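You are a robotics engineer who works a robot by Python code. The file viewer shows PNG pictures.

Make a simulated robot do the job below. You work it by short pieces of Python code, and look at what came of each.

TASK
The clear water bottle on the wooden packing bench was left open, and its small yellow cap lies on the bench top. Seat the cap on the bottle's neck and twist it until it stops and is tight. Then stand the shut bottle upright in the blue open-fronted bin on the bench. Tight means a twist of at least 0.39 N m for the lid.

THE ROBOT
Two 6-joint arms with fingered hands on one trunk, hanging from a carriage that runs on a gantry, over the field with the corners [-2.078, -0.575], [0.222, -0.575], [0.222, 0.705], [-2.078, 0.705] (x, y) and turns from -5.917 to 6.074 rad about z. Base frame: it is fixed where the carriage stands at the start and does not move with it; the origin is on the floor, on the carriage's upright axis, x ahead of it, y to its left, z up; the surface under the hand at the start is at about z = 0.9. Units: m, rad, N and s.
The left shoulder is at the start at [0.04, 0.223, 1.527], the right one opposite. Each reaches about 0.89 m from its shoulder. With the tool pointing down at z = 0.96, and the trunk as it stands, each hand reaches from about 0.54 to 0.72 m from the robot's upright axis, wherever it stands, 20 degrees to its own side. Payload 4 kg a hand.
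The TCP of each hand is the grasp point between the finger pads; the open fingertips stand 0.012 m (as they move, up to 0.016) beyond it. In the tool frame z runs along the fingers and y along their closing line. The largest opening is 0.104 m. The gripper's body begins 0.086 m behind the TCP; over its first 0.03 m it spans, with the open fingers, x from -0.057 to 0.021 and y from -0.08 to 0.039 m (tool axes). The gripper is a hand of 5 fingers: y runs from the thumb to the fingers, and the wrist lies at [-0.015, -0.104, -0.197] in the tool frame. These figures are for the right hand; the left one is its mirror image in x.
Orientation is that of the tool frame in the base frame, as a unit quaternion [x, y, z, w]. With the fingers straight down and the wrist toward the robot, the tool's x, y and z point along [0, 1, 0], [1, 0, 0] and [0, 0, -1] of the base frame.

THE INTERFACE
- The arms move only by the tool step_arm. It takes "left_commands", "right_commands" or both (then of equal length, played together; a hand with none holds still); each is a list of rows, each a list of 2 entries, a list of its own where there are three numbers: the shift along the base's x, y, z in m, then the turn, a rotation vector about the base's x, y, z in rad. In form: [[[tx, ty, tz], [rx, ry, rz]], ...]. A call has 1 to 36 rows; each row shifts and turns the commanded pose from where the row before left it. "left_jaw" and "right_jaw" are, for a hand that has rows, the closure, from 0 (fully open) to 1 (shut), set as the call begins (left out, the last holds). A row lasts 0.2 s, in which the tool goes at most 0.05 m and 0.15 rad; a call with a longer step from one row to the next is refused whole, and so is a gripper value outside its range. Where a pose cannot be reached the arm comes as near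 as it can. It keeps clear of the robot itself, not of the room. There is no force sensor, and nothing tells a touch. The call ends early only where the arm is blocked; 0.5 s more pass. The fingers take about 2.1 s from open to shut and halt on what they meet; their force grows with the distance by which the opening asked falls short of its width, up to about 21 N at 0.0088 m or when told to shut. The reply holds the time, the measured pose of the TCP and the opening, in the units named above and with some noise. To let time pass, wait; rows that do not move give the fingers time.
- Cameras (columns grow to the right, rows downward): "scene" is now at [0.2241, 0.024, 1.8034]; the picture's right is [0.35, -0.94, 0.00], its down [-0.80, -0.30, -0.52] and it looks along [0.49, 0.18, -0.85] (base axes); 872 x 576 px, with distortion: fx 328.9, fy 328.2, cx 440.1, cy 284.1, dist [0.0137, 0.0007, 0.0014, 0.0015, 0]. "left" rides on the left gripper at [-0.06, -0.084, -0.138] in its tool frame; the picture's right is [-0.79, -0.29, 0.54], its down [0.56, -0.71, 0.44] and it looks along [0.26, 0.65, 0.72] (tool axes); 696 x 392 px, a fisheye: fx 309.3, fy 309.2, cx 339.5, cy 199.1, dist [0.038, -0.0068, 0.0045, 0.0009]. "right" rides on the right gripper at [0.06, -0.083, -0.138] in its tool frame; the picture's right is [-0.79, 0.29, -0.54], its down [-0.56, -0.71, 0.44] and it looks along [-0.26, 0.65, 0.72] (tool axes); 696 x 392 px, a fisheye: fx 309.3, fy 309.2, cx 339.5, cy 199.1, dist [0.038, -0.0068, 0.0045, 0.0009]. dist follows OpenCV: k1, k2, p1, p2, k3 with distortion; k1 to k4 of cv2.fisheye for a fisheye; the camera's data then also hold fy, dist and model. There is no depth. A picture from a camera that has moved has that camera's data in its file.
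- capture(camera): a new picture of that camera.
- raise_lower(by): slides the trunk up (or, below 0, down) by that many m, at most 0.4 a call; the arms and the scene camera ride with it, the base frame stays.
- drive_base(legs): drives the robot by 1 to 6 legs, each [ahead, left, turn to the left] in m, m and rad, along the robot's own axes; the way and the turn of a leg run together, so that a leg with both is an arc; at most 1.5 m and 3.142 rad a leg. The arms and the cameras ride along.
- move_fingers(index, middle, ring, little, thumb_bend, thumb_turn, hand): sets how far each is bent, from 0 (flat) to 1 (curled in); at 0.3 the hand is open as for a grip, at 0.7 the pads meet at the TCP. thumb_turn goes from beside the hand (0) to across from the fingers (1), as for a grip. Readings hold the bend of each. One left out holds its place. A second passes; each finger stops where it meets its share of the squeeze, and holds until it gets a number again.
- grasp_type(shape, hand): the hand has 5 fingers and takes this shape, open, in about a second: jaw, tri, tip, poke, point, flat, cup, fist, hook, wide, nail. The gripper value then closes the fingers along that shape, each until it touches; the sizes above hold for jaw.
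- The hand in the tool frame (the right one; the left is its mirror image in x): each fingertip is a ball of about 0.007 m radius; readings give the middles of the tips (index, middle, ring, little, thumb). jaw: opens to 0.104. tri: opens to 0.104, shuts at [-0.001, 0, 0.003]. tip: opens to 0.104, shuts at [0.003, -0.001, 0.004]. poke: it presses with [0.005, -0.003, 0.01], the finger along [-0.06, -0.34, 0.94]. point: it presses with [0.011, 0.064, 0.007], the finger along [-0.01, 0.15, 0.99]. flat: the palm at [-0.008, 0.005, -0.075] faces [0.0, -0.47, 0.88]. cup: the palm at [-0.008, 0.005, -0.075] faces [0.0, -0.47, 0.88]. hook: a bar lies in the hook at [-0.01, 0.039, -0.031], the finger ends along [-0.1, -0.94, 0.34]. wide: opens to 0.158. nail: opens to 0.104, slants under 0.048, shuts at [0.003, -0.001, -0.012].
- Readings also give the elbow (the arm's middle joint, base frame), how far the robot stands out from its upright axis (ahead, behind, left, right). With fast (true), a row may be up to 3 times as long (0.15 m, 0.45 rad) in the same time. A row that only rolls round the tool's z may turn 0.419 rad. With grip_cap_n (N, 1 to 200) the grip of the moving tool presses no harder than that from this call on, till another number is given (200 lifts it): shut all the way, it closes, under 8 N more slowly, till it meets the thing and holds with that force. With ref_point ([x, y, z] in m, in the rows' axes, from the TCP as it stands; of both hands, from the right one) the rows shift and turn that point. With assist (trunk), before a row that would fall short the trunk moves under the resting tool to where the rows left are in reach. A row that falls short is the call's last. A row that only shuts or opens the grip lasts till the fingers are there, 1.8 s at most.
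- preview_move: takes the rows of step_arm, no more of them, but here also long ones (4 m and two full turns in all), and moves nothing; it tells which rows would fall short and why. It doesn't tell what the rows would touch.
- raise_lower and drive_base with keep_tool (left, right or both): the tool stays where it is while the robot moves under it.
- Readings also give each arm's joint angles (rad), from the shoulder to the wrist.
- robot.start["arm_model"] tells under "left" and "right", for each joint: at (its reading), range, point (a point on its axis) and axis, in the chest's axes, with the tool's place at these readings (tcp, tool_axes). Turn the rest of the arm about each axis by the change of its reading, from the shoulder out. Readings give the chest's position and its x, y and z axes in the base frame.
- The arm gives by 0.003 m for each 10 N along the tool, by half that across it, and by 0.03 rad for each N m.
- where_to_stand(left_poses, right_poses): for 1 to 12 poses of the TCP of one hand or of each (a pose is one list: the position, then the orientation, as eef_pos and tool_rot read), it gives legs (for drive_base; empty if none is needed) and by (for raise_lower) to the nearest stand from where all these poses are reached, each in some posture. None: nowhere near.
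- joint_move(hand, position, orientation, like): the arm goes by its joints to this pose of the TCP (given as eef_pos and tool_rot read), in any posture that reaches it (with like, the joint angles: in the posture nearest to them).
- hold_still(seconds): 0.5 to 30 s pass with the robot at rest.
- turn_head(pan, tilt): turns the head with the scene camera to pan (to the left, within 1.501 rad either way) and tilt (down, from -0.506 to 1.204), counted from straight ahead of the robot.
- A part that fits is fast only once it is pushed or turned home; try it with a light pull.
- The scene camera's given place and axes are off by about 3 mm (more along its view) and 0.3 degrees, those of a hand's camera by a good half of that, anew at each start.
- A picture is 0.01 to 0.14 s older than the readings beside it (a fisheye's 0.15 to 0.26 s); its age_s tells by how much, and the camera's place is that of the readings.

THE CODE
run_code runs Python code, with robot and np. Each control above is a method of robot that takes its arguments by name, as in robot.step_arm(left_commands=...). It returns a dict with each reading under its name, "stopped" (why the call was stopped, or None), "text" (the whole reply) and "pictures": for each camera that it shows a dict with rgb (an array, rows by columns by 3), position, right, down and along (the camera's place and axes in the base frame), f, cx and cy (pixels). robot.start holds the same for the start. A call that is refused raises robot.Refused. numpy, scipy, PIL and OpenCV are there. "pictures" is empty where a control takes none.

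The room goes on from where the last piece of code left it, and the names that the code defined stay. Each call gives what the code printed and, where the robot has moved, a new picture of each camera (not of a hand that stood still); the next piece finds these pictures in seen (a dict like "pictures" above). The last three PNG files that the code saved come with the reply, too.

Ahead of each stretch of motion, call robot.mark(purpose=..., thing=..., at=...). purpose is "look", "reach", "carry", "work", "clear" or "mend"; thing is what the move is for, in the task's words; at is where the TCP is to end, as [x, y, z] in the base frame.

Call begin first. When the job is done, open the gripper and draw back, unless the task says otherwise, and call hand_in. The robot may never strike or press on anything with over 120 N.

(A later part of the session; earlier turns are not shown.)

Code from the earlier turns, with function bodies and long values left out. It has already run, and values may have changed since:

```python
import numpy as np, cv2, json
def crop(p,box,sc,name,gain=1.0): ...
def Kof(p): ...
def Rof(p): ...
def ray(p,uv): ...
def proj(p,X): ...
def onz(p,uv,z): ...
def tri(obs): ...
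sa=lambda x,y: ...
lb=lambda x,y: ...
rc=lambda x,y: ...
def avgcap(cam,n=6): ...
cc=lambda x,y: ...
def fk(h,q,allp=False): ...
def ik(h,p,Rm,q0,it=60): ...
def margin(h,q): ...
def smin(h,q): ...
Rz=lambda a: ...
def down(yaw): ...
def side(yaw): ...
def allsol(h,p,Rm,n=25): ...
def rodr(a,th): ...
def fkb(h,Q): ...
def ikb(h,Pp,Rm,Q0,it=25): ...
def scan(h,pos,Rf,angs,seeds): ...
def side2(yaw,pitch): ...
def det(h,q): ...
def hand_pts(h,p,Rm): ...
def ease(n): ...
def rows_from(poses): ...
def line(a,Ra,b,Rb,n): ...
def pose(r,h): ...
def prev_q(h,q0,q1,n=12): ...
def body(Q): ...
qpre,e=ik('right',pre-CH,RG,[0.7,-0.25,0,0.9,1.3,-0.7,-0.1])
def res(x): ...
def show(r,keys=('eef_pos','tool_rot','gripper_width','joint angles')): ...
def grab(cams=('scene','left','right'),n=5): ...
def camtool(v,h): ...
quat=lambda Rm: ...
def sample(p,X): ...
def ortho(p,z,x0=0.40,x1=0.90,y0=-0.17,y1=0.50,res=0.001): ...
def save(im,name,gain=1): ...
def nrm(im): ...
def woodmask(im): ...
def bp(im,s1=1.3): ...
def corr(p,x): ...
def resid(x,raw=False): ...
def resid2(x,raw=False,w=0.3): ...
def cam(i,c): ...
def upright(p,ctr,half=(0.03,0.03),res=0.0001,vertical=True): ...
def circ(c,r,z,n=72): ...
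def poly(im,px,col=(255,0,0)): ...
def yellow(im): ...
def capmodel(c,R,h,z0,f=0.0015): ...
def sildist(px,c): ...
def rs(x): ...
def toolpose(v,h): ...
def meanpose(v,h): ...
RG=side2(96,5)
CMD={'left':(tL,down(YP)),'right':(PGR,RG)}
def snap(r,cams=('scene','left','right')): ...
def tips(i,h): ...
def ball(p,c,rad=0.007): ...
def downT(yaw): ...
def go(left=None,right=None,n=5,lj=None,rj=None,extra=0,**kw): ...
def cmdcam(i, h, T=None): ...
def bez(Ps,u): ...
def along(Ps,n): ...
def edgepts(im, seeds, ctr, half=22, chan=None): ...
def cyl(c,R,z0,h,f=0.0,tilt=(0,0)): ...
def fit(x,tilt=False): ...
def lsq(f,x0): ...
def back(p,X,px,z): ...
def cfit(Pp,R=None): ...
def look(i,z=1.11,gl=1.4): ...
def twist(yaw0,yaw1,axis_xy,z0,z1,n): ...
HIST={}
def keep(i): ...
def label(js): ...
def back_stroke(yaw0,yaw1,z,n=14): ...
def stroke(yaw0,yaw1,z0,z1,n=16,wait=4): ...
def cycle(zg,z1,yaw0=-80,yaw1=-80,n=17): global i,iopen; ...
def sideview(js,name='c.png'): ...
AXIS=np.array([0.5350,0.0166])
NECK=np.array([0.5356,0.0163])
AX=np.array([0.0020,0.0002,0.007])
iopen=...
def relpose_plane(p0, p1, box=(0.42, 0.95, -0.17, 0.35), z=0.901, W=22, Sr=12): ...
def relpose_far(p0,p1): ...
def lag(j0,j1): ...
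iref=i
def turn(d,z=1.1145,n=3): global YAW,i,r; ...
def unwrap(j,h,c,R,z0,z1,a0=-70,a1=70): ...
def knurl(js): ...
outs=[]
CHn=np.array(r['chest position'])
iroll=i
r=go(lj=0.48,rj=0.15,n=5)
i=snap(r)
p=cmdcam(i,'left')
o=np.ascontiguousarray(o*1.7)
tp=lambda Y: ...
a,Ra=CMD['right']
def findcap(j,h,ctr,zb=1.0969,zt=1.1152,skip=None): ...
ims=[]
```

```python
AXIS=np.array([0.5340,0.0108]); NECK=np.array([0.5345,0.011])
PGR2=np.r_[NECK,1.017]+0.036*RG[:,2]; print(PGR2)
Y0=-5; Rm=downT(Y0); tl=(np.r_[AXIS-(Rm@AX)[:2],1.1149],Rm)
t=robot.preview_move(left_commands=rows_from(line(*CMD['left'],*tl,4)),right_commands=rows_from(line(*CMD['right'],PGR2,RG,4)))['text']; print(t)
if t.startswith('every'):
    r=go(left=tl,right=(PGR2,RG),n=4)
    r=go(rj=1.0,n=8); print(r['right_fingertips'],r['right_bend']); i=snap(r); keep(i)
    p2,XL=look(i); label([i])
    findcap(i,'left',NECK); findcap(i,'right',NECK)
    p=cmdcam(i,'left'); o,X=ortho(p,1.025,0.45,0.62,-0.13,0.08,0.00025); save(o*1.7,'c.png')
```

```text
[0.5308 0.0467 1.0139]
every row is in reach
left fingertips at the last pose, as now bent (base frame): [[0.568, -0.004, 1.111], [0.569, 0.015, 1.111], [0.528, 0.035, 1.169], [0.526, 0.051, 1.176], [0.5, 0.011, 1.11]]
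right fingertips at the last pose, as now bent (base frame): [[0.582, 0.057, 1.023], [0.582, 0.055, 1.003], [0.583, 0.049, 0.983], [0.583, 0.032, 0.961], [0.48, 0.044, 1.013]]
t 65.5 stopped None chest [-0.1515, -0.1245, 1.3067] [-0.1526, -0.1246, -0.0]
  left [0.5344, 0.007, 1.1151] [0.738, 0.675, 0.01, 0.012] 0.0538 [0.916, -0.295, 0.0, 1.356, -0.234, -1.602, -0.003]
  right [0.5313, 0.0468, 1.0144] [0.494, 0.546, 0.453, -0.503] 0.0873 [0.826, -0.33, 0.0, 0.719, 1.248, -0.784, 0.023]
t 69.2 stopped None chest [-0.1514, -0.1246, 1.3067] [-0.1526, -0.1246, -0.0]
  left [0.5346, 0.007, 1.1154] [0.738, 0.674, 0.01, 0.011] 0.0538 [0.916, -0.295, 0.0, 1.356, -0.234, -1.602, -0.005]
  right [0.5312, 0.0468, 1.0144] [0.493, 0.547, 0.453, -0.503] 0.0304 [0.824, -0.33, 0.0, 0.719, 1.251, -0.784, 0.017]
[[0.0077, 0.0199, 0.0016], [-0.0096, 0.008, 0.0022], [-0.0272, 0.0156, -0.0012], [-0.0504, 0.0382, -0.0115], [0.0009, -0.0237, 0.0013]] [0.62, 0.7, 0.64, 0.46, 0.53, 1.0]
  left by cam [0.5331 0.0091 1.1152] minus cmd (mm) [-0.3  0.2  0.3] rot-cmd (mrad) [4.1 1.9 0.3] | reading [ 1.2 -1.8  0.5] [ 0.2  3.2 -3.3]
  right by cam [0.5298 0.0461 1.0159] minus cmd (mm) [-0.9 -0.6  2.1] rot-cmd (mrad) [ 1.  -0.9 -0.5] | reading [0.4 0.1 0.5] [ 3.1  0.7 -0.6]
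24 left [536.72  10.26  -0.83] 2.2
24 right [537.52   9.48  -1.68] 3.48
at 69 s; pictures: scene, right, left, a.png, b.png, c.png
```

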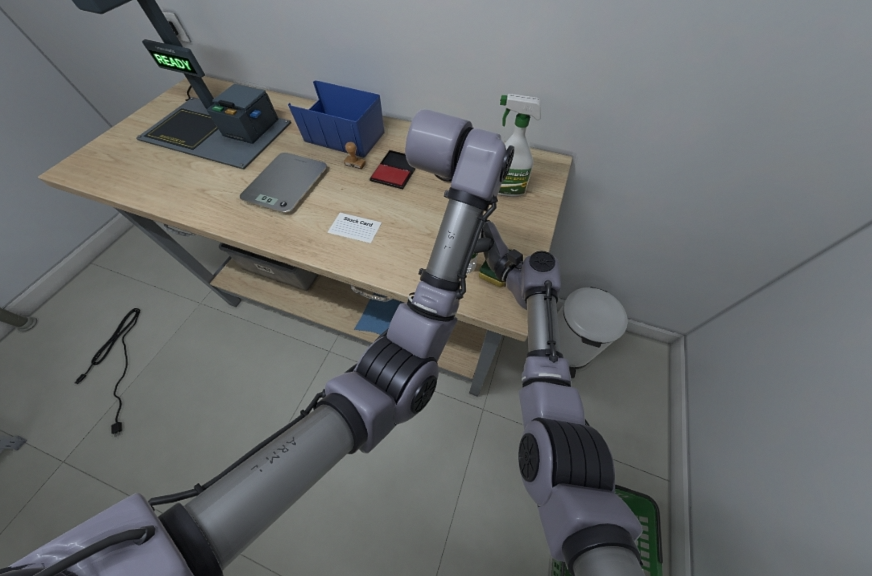

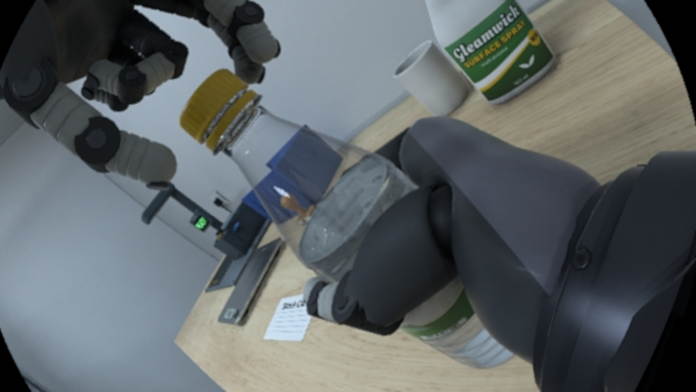

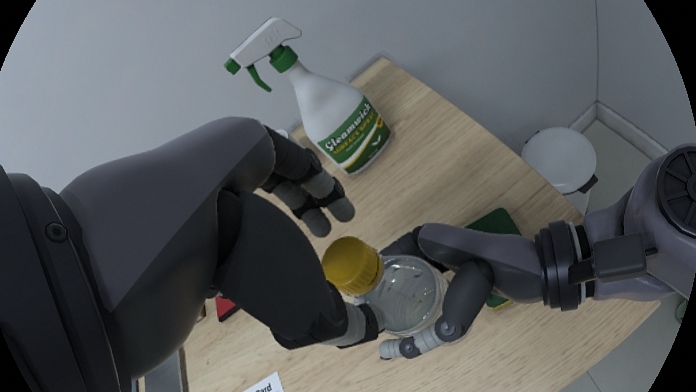

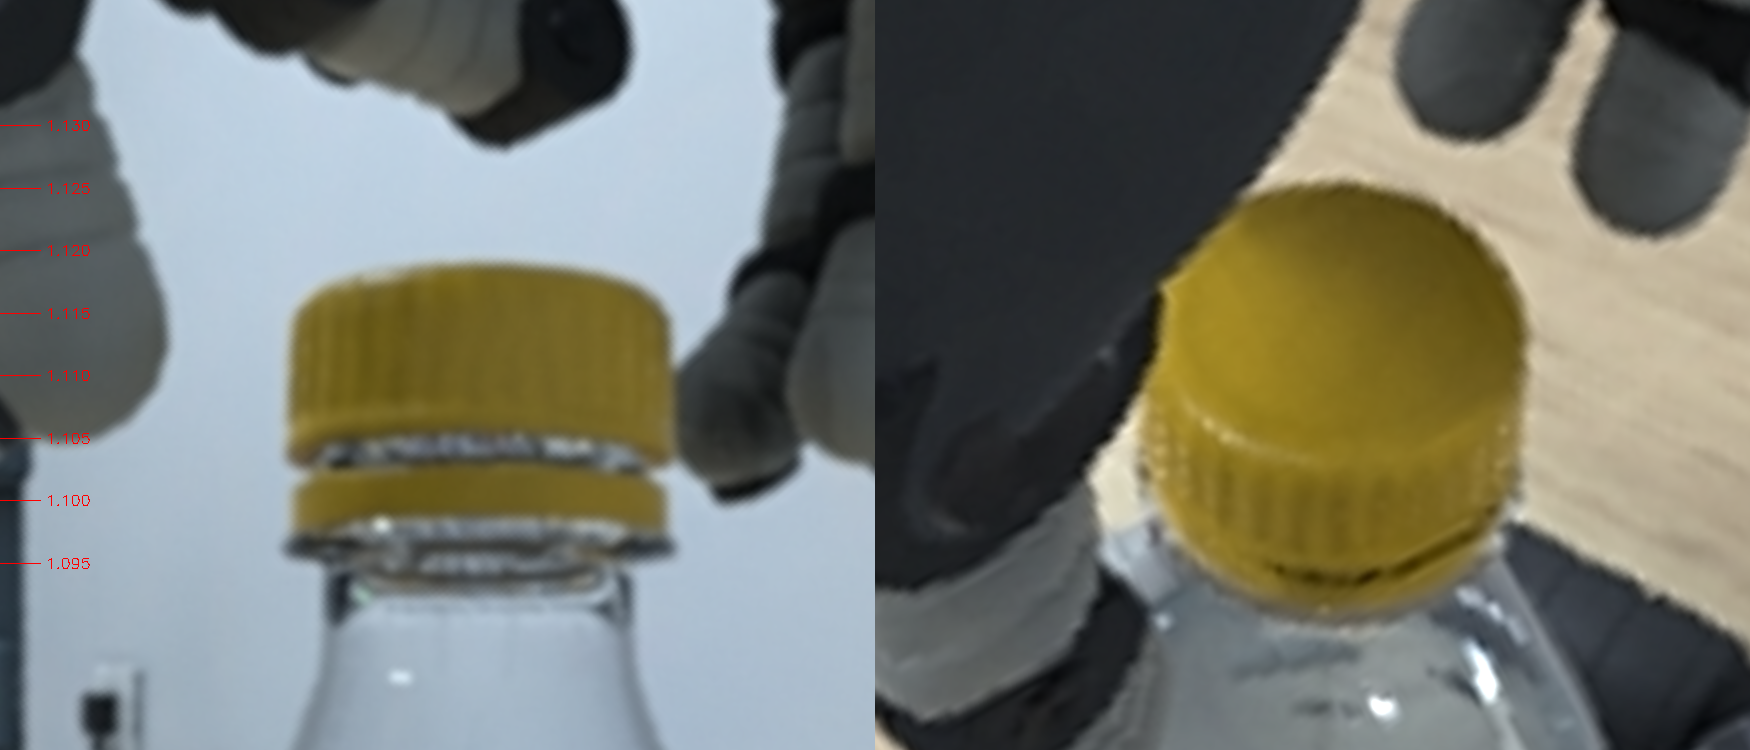

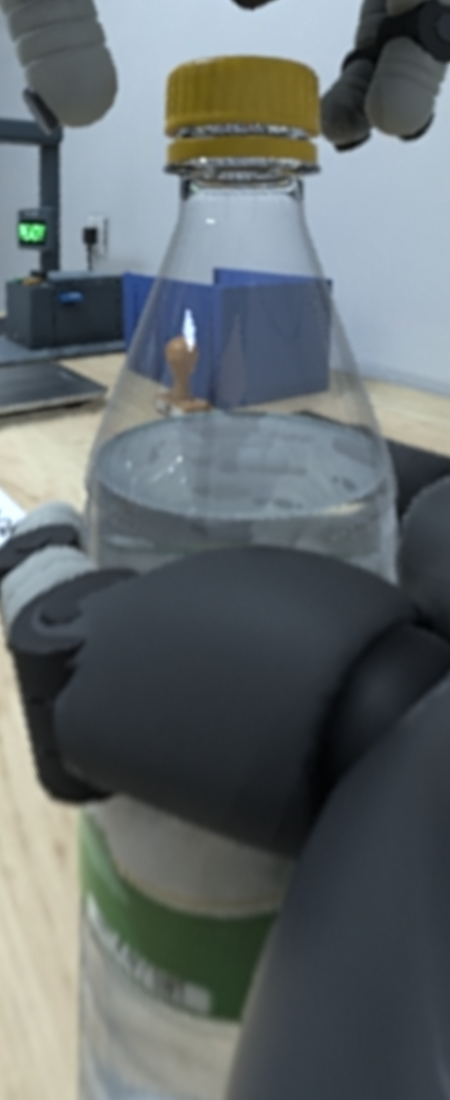

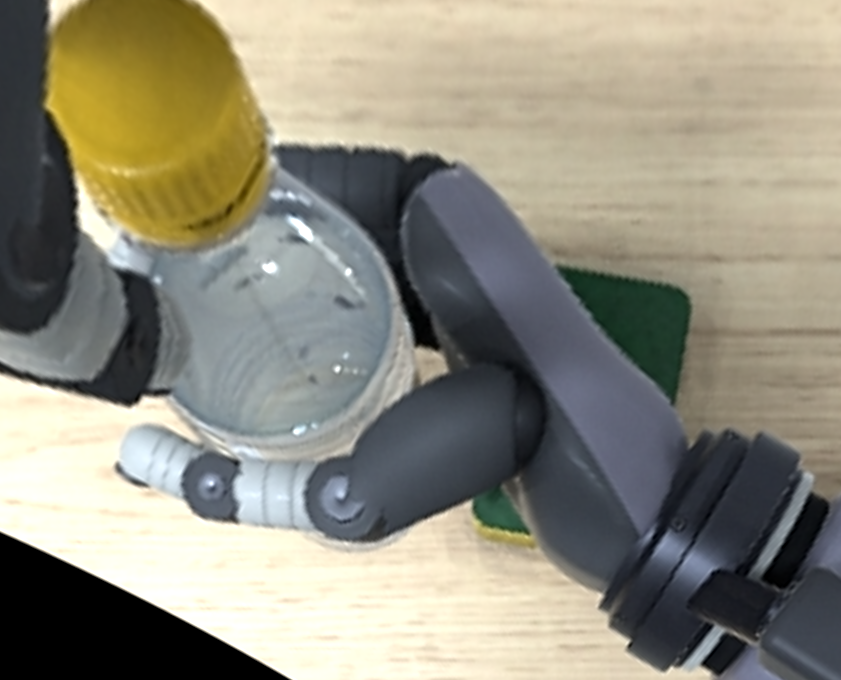

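```python
AXIS=np.array([0.5362,0.0104]); NECK=np.array([0.5367,0.0100]); iopen2=i
robot.mark(purpose='work',thing='yellow cap: tighten',at=[0.536,0.009,1.1145])
Rm=downT(Y0); r=go(left=(np.r_[AXIS-(Rm@AX)[:2],1.1145],Rm),n=1,extra=4,lj=1.0); print(r['left_fingertips']); i=snap(r); keep(i); iref=i
lag(iopen2,iref)
YAW=Y0
turn(18,z=1.1142,n=6); ib1=i
p2,XL=look(i); label([iopen2,iref,i]); knurl([iopen2,iref,i])
```

```text
t 70.7 stopped None chest [-0.1516, -0.1246, 1.3068] [-0.1526, -0.1246, -0.0]
  left [0.5366, 0.0075, 1.1133] [0.738, 0.674, 0.01, 0.011] 0.0232 [0.92, -0.293, 0.0, 1.344, -0.23, -1.593, -0.002]
  right [0.5309, 0.047, 1.0144] [0.494, 0.547, 0.452, -0.502] 0.0297 [0.822, -0.332, 0.0, 0.723, 1.246, -0.784, 0.023]
[[-0.0067, 0.0166, 0.0053], [0.0097, 0.017, 0.0038], [0.0264, -0.0072, -0.0549], [0.0411, -0.0105, -0.0625], [0.0005, -0.0249, 0.003]]
  left by cam [0.5362 0.0074 1.1135] minus cmd (mm) [ 0.6 -1.1 -1. ] rot-cmd (mrad) [1.9 0.  0.3] | reading [ 1.  -0.9 -1.2] [ 0.2  3.2 -3.3]
  right by cam [0.5296 0.0463 1.016 ] minus cmd (mm) [-1.1 -0.4  2.1] rot-cmd (mrad) [ 0.8  0.5 -2.1] | reading [0.1 0.3 0.5] [ 0.   1.5 -1.6]
views 24 25 left cam mm/mrad [-0.   0.1 -0.4  0.  -0.9  0.3] 120 | right [ 0.1  0.5 -0.1  0.3  1.3 -0.1] 142
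t 72.8 stopped None chest [-0.1514, -0.1245, 1.3067] [-0.1526, -0.1246, -0.0]
  left [0.5368, 0.0079, 1.1136] [0.831, 0.556, 0.008, 0.014] 0.0203 [0.941, -0.215, 0.0, 1.356, 0.035, -1.649, -0.243]
  right [0.5316, 0.0468, 1.0146] [0.497, 0.545, 0.455, -0.499] 0.0289 [0.817, -0.333, 0.0, 0.731, 1.241, -0.775, 0.026]
[[-0.0079, 0.017, 0.0044], [0.0099, 0.0163, 0.0027], [0.0266, -0.004, -0.0643], [0.0431, -0.0066, -0.0708], [-0.0034, -0.0211, 0.0027]] [[0.0069, 0.0201, 0.0025], [-0.0095, 0.0083, 0.0022], [-0.0272, 0.0156, -0.0012], [-0.051, 0.0308, -0.0134], [0.0015, -0.0234, 0.0013]]
  left by cam [0.5357 0.0089 1.1127] minus cmd (mm) [ 0.7  0.2 -1.5] rot-cmd (mrad) [-0.4  1.2 12.3] | reading [ 1.8 -0.8 -0.6] [-1.8  1.6  9.9]
  right by cam [0.5303 0.045  1.0158] minus cmd (mm) [-0.4 -1.6  1.9] rot-cmd (mrad) [-1.2  0.7 -9.2] | reading [0.8 0.1 0.7] [ -0.9  -0.  -12.6]
views 25 26 left cam mm/mrad [ 0.2 -0.6 -0.4 -0.6  0.7 12.2] 67 | right [-0.6  0.6 -0.6  0.2 -2.1 -9.2] 150
at 73 s; pictures: scene, left, a.png, b.png, c.png
```

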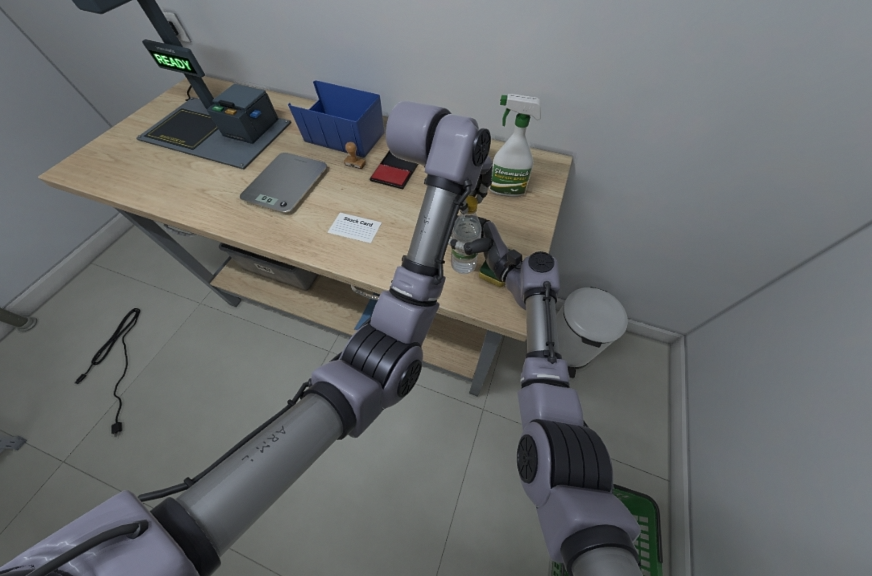

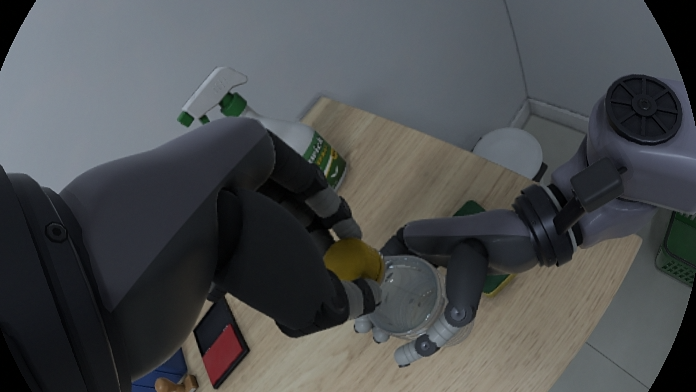

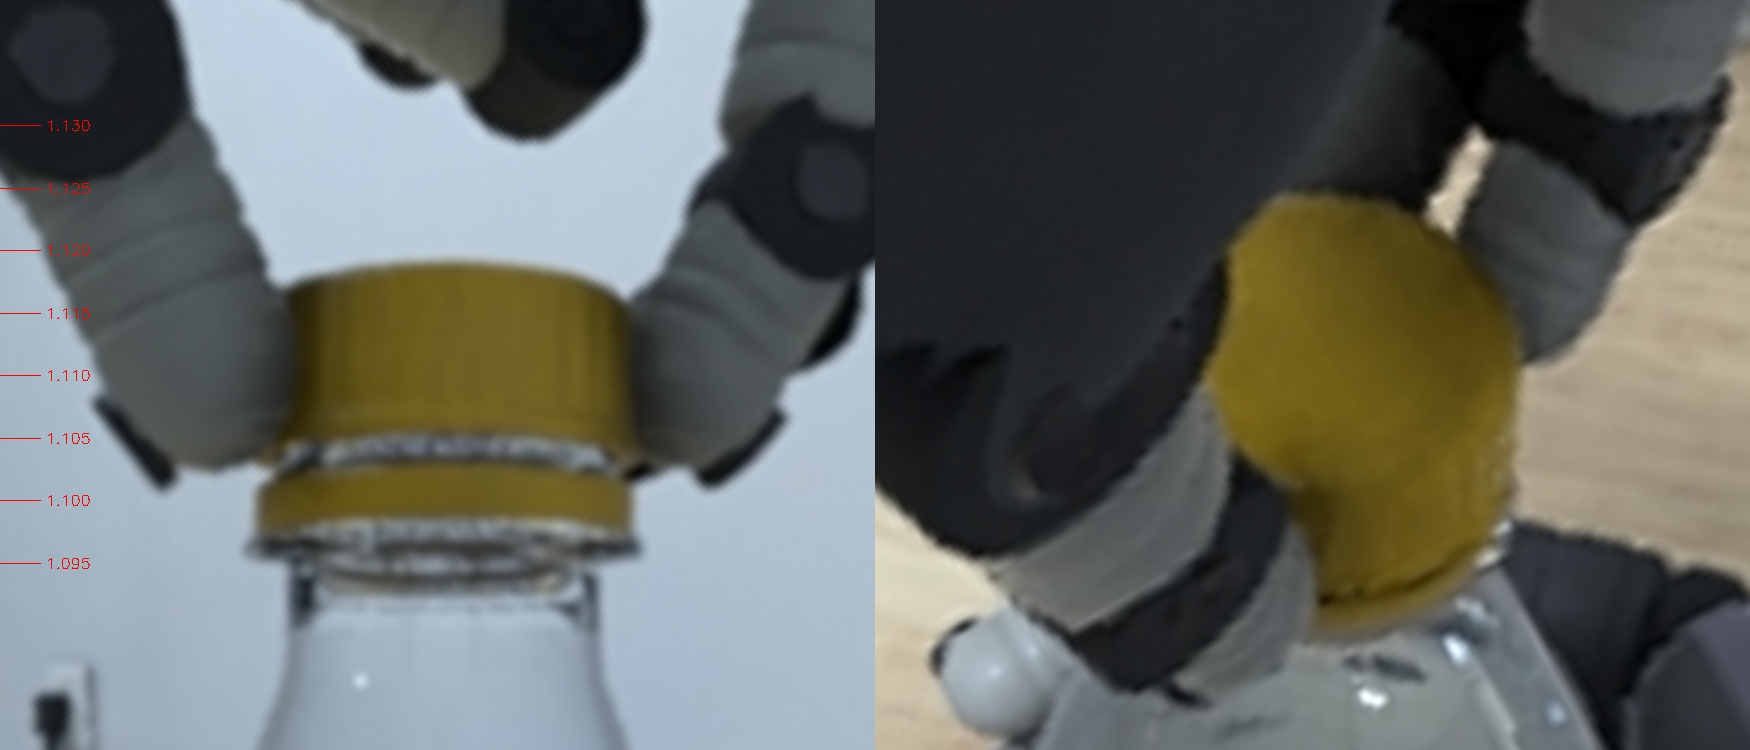

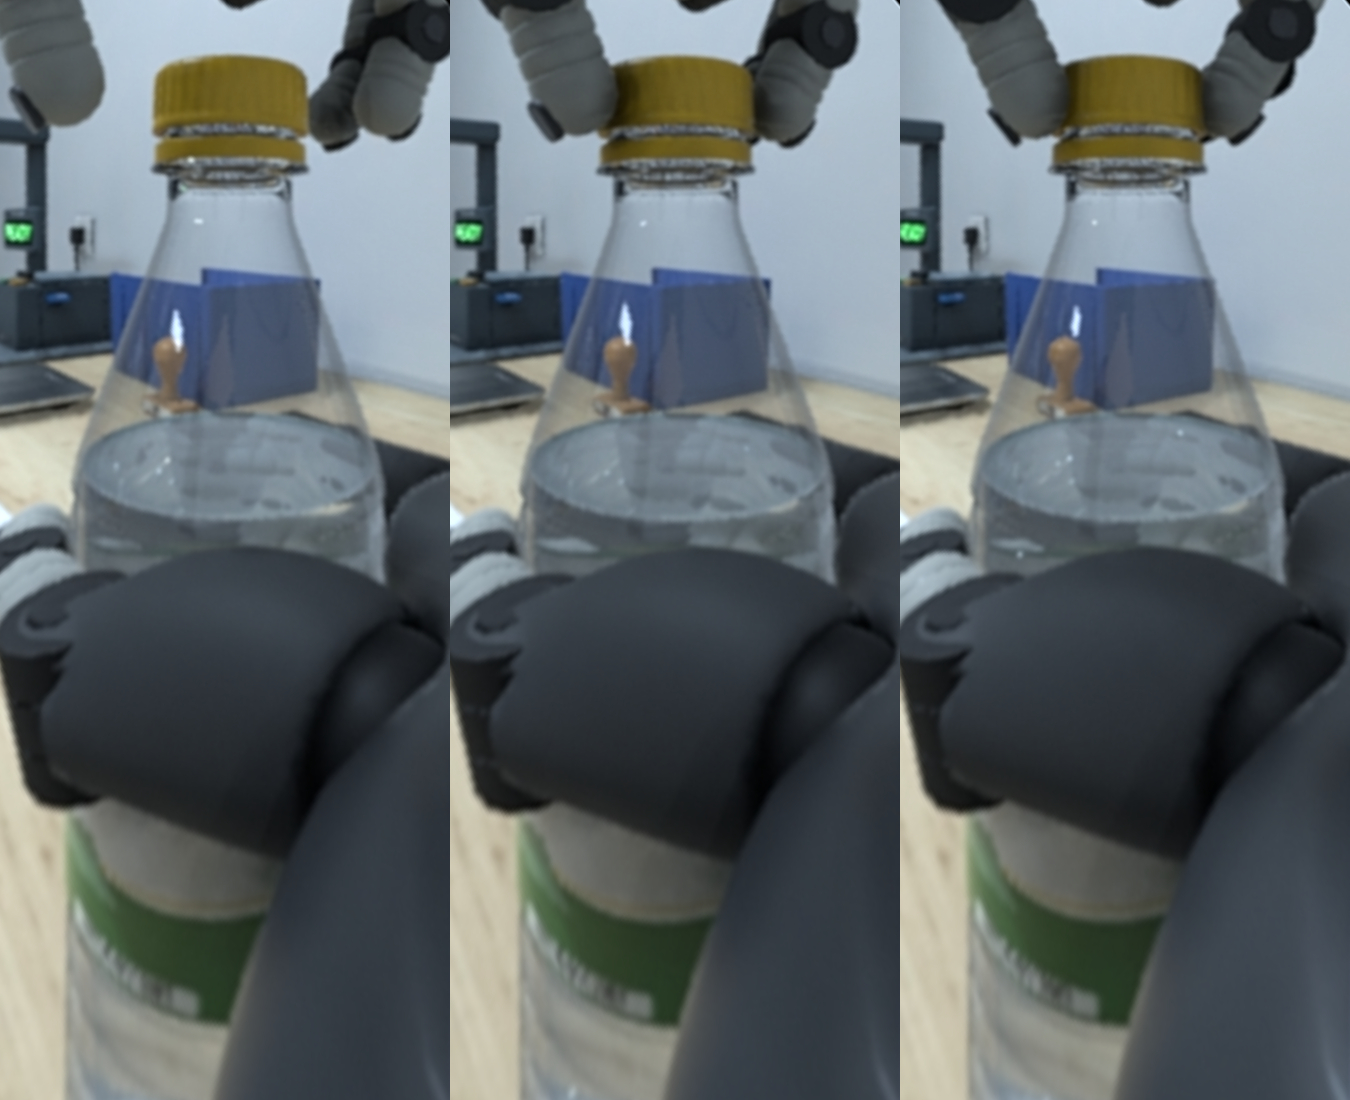

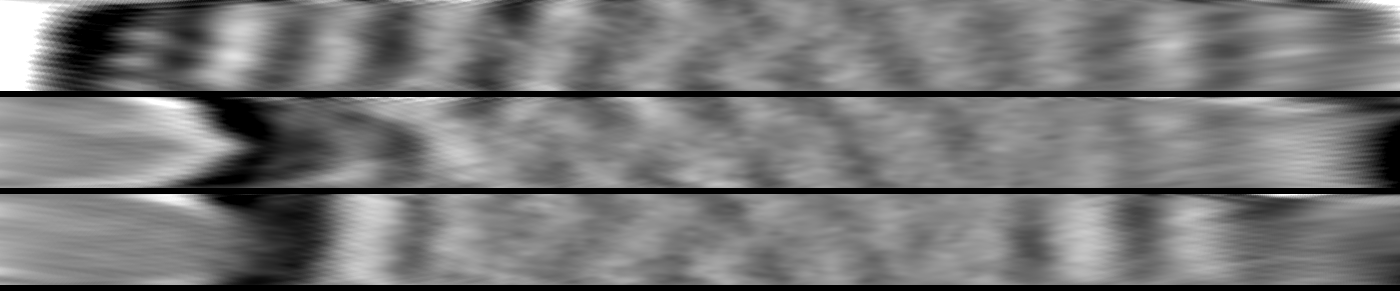

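```python
turn(7,z=1.1142); ib2=i; lag(ib1,ib2)
p2,XL=look(i); label([iref,ib1,i]); knurl([iopen2,iref,ib1,i])
```

```text
t 74.3 stopped None chest [-0.1514, -0.1245, 1.3067] [-0.1526, -0.1246, -0.0]
  left [0.5368, 0.0082, 1.1136] [0.861, 0.508, 0.008, 0.012] 0.0203 [0.958, -0.185, 0.0, 1.339, 0.134, -1.67, -0.33]
  right [0.532, 0.0469, 1.0146] [0.498, 0.544, 0.456, -0.498] 0.0298 [0.813, -0.335, 0.0, 0.737, 1.236, -0.77, 0.03]
[[-0.0079, 0.017, 0.0044], [0.0099, 0.0163, 0.0027], [0.0266, -0.004, -0.0643], [0.0431, -0.0066, -0.0708], [-0.0013, -0.0214, 0.0032]] [[0.0069, 0.019, 0.0021], [-0.0095, 0.0083, 0.0022], [-0.0272, 0.0156, -0.0012], [-0.0499, 0.0305, -0.0131], [0.0015, -0.0234, 0.0013]]
  left by cam [0.5358 0.0088 1.1131] minus cmd (mm) [ 0.9 -0.1 -1.1] rot-cmd (mrad) [ 2.9  1.3 18.7] | reading [ 2.  -0.7 -0.6] [ 3.4  2.9 18.9]
  right by cam [0.5313 0.0469 1.0142] minus cmd (mm) [0.6 0.2 0.4] rot-cmd (mrad) [  0.1   0.1 -15.4] | reading [1.2 0.2 0.7] [ -0.8  -0.2 -16.6]
views 25 27 left cam mm/mrad [ 0.7 -2.4  0.   3.8  2.4 18.8] 48 | right [ -0.9   1.1  -0.7   0.1  -3.9 -13.7] 150
views 26 27 left cam mm/mrad [ 0.7 -1.   0.4  2.6  2.1  6.6] 51 | right [-0.4  0.3 -0.3  0.1 -2.2 -4.3] 150
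at 74 s; pictures: scene, left, a.png, b.png, c.png
```

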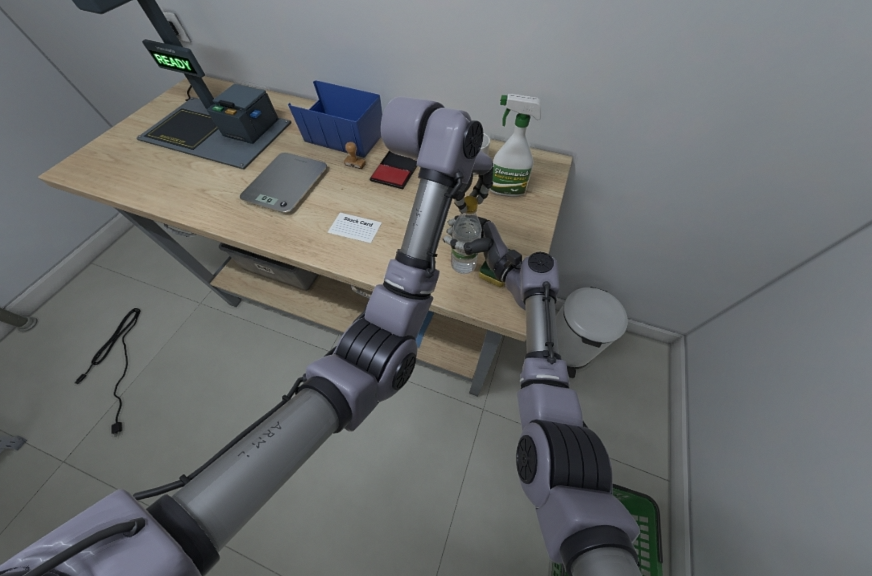

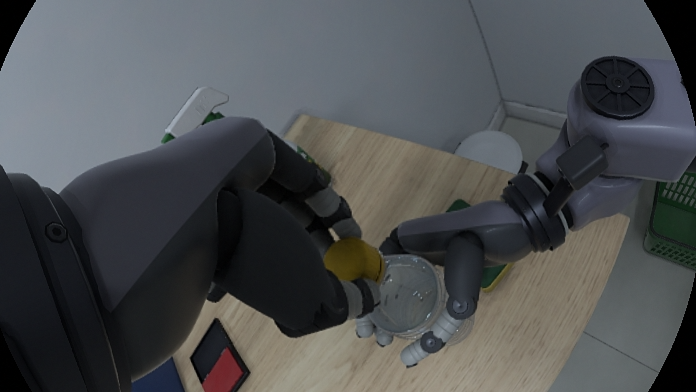

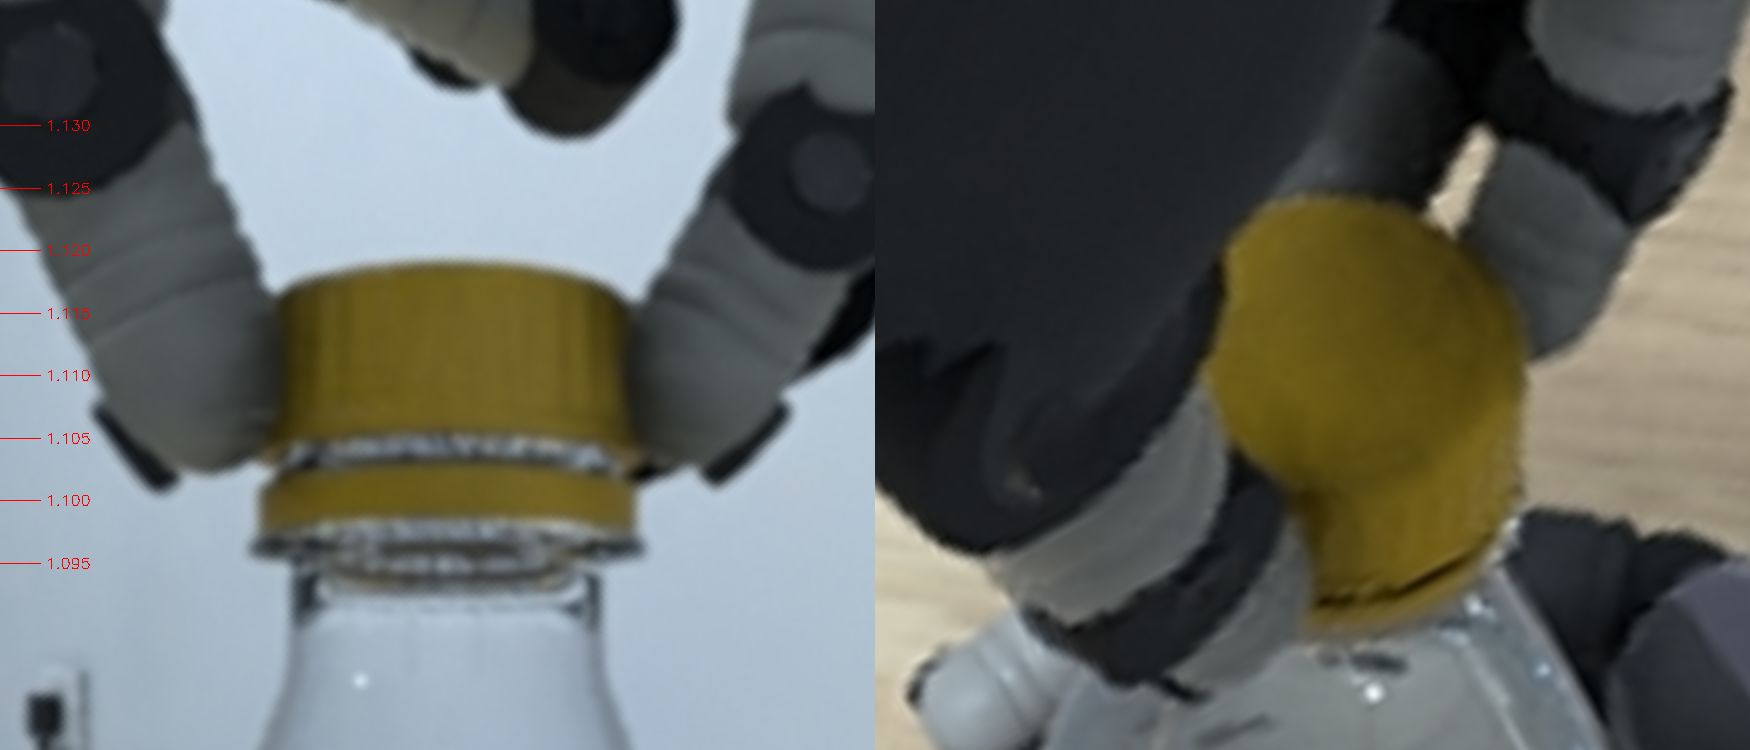

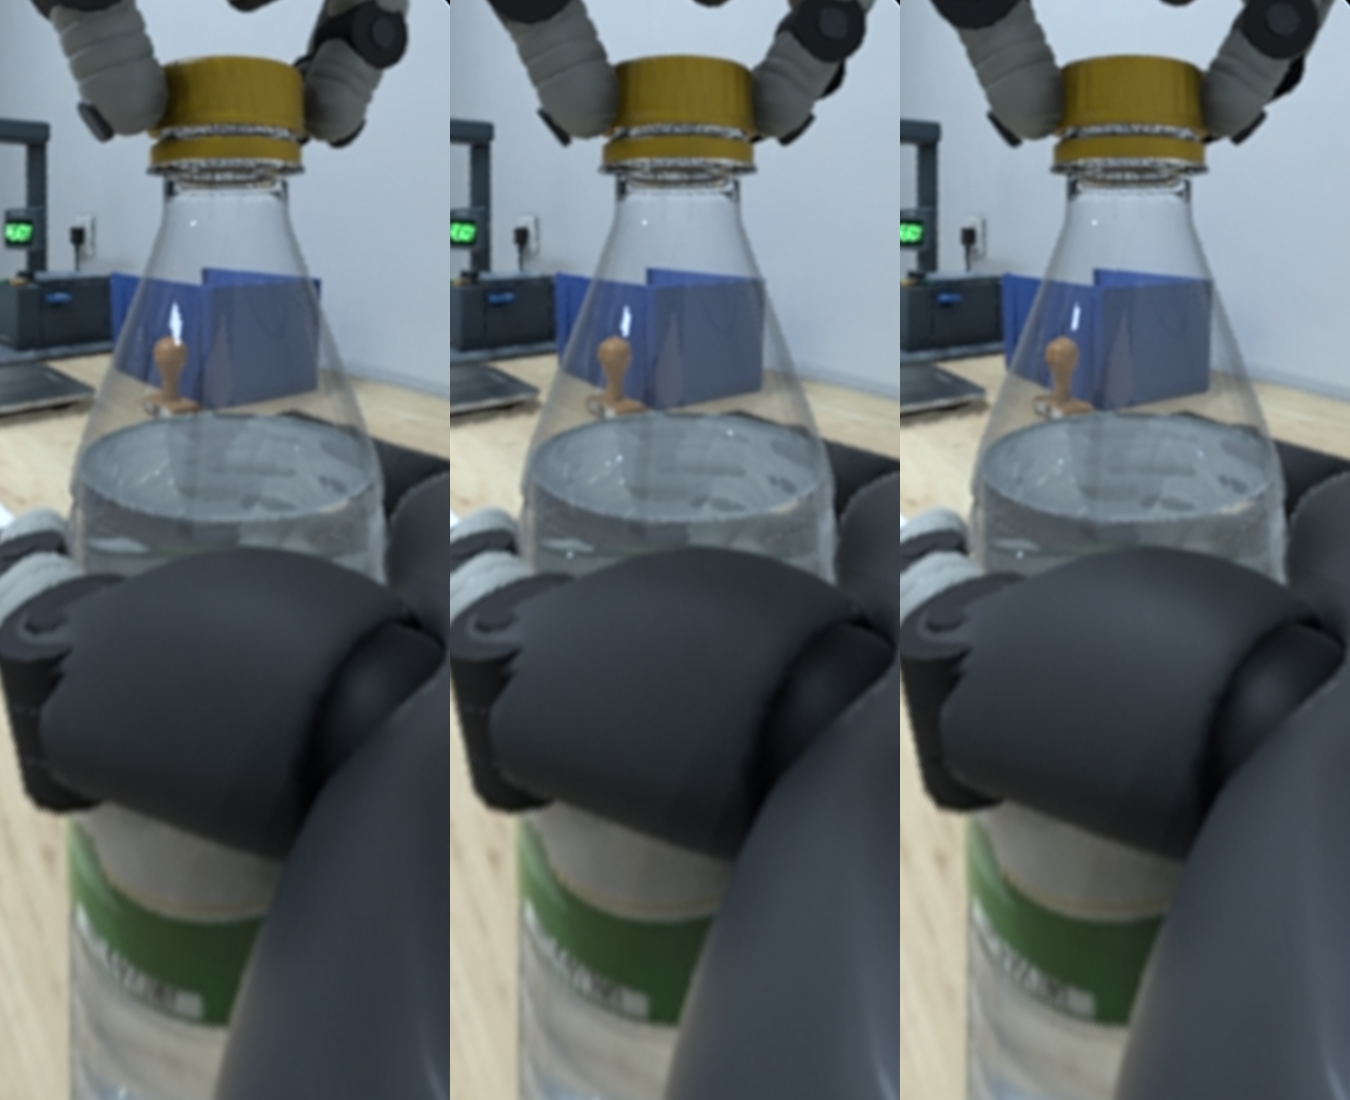

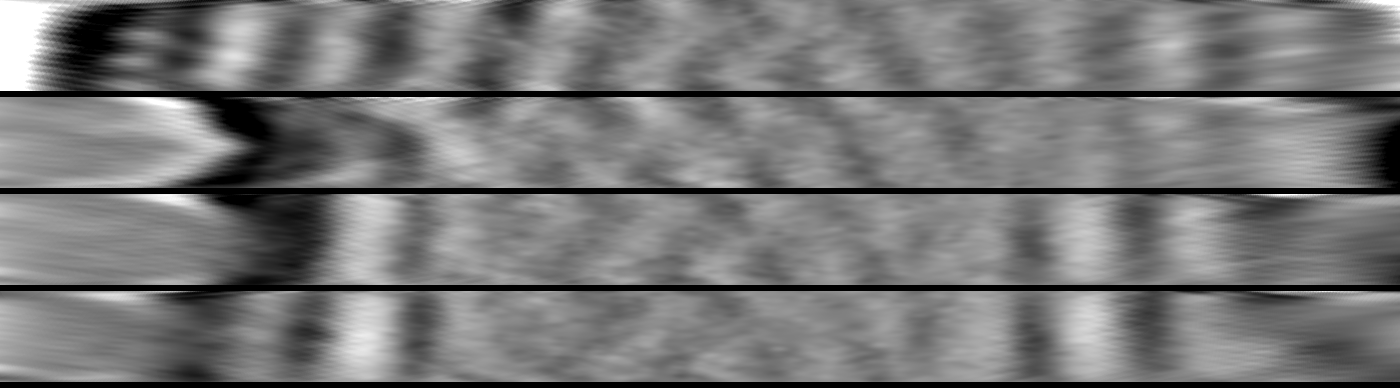

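```python
turn(5,z=1.1142,n=2); ib3=i; lag(ib2,ib3)
p2,XL=look(i); label([iref,ib2,i]); knurl([iopen2,ib1,ib2,i])
```

```text
t 75.6 stopped None chest [-0.1514, -0.1246, 1.3068] [-0.1526, -0.1246, -0.0]
  left [0.5364, 0.0102, 1.1137] [0.887, 0.462, 0.009, 0.015] 0.0177 [0.972, -0.159, 0.0, 1.323, 0.22, -1.686, -0.41]
  right [0.5313, 0.0459, 1.0132] [0.496, 0.545, 0.456, -0.499] 0.0293 [0.81, -0.335, 0.0, 0.744, 1.236, -0.777, 0.03]
[[-0.0068, 0.0177, 0.0053], [0.0101, 0.0141, 0.0031], [0.0266, -0.004, -0.0643], [0.0431, -0.0066, -0.0708], [0.0077, -0.0177, 0.0012]] [[0.0064, 0.0201, 0.0029], [-0.0095, 0.0083, 0.0022], [-0.0272, 0.0156, -0.0012], [-0.0499, 0.0305, -0.0131], [0.0001, -0.0247, 0.0007]]
  left by cam [0.5359 0.0104 1.1137] minus cmd (mm) [ 1.2  1.4 -0.5] rot-cmd (mrad) [ 1.4 -2.3  2.9] | reading [ 1.7  1.2 -0.5] [ 0.6 -2.8  0.5]
  right by cam [0.5303 0.0469 1.0145] minus cmd (mm) [-0.5  0.3  0.7] rot-cmd (mrad) [ -0.1  -1.4 -11.3] | reading [ 0.5 -0.8 -0.7] [  1.2  -1.9 -12.5]
views 25 28 left cam mm/mrad [ 0.3 -0.6 -0.4  3.8 -3.   5.7] 29 | right [ -1.7   0.8   0.1  -0.1  -4.7 -12.4] 150
views 27 28 left cam mm/mrad [ -0.4   1.6  -0.9  -0.2  -6.1 -12.1] 42 | right [-0.4 -0.4  0.5 -0.1 -1.   1.6] 150
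at 76 s; pictures: scene, left, a.png, b.png, c.png
```

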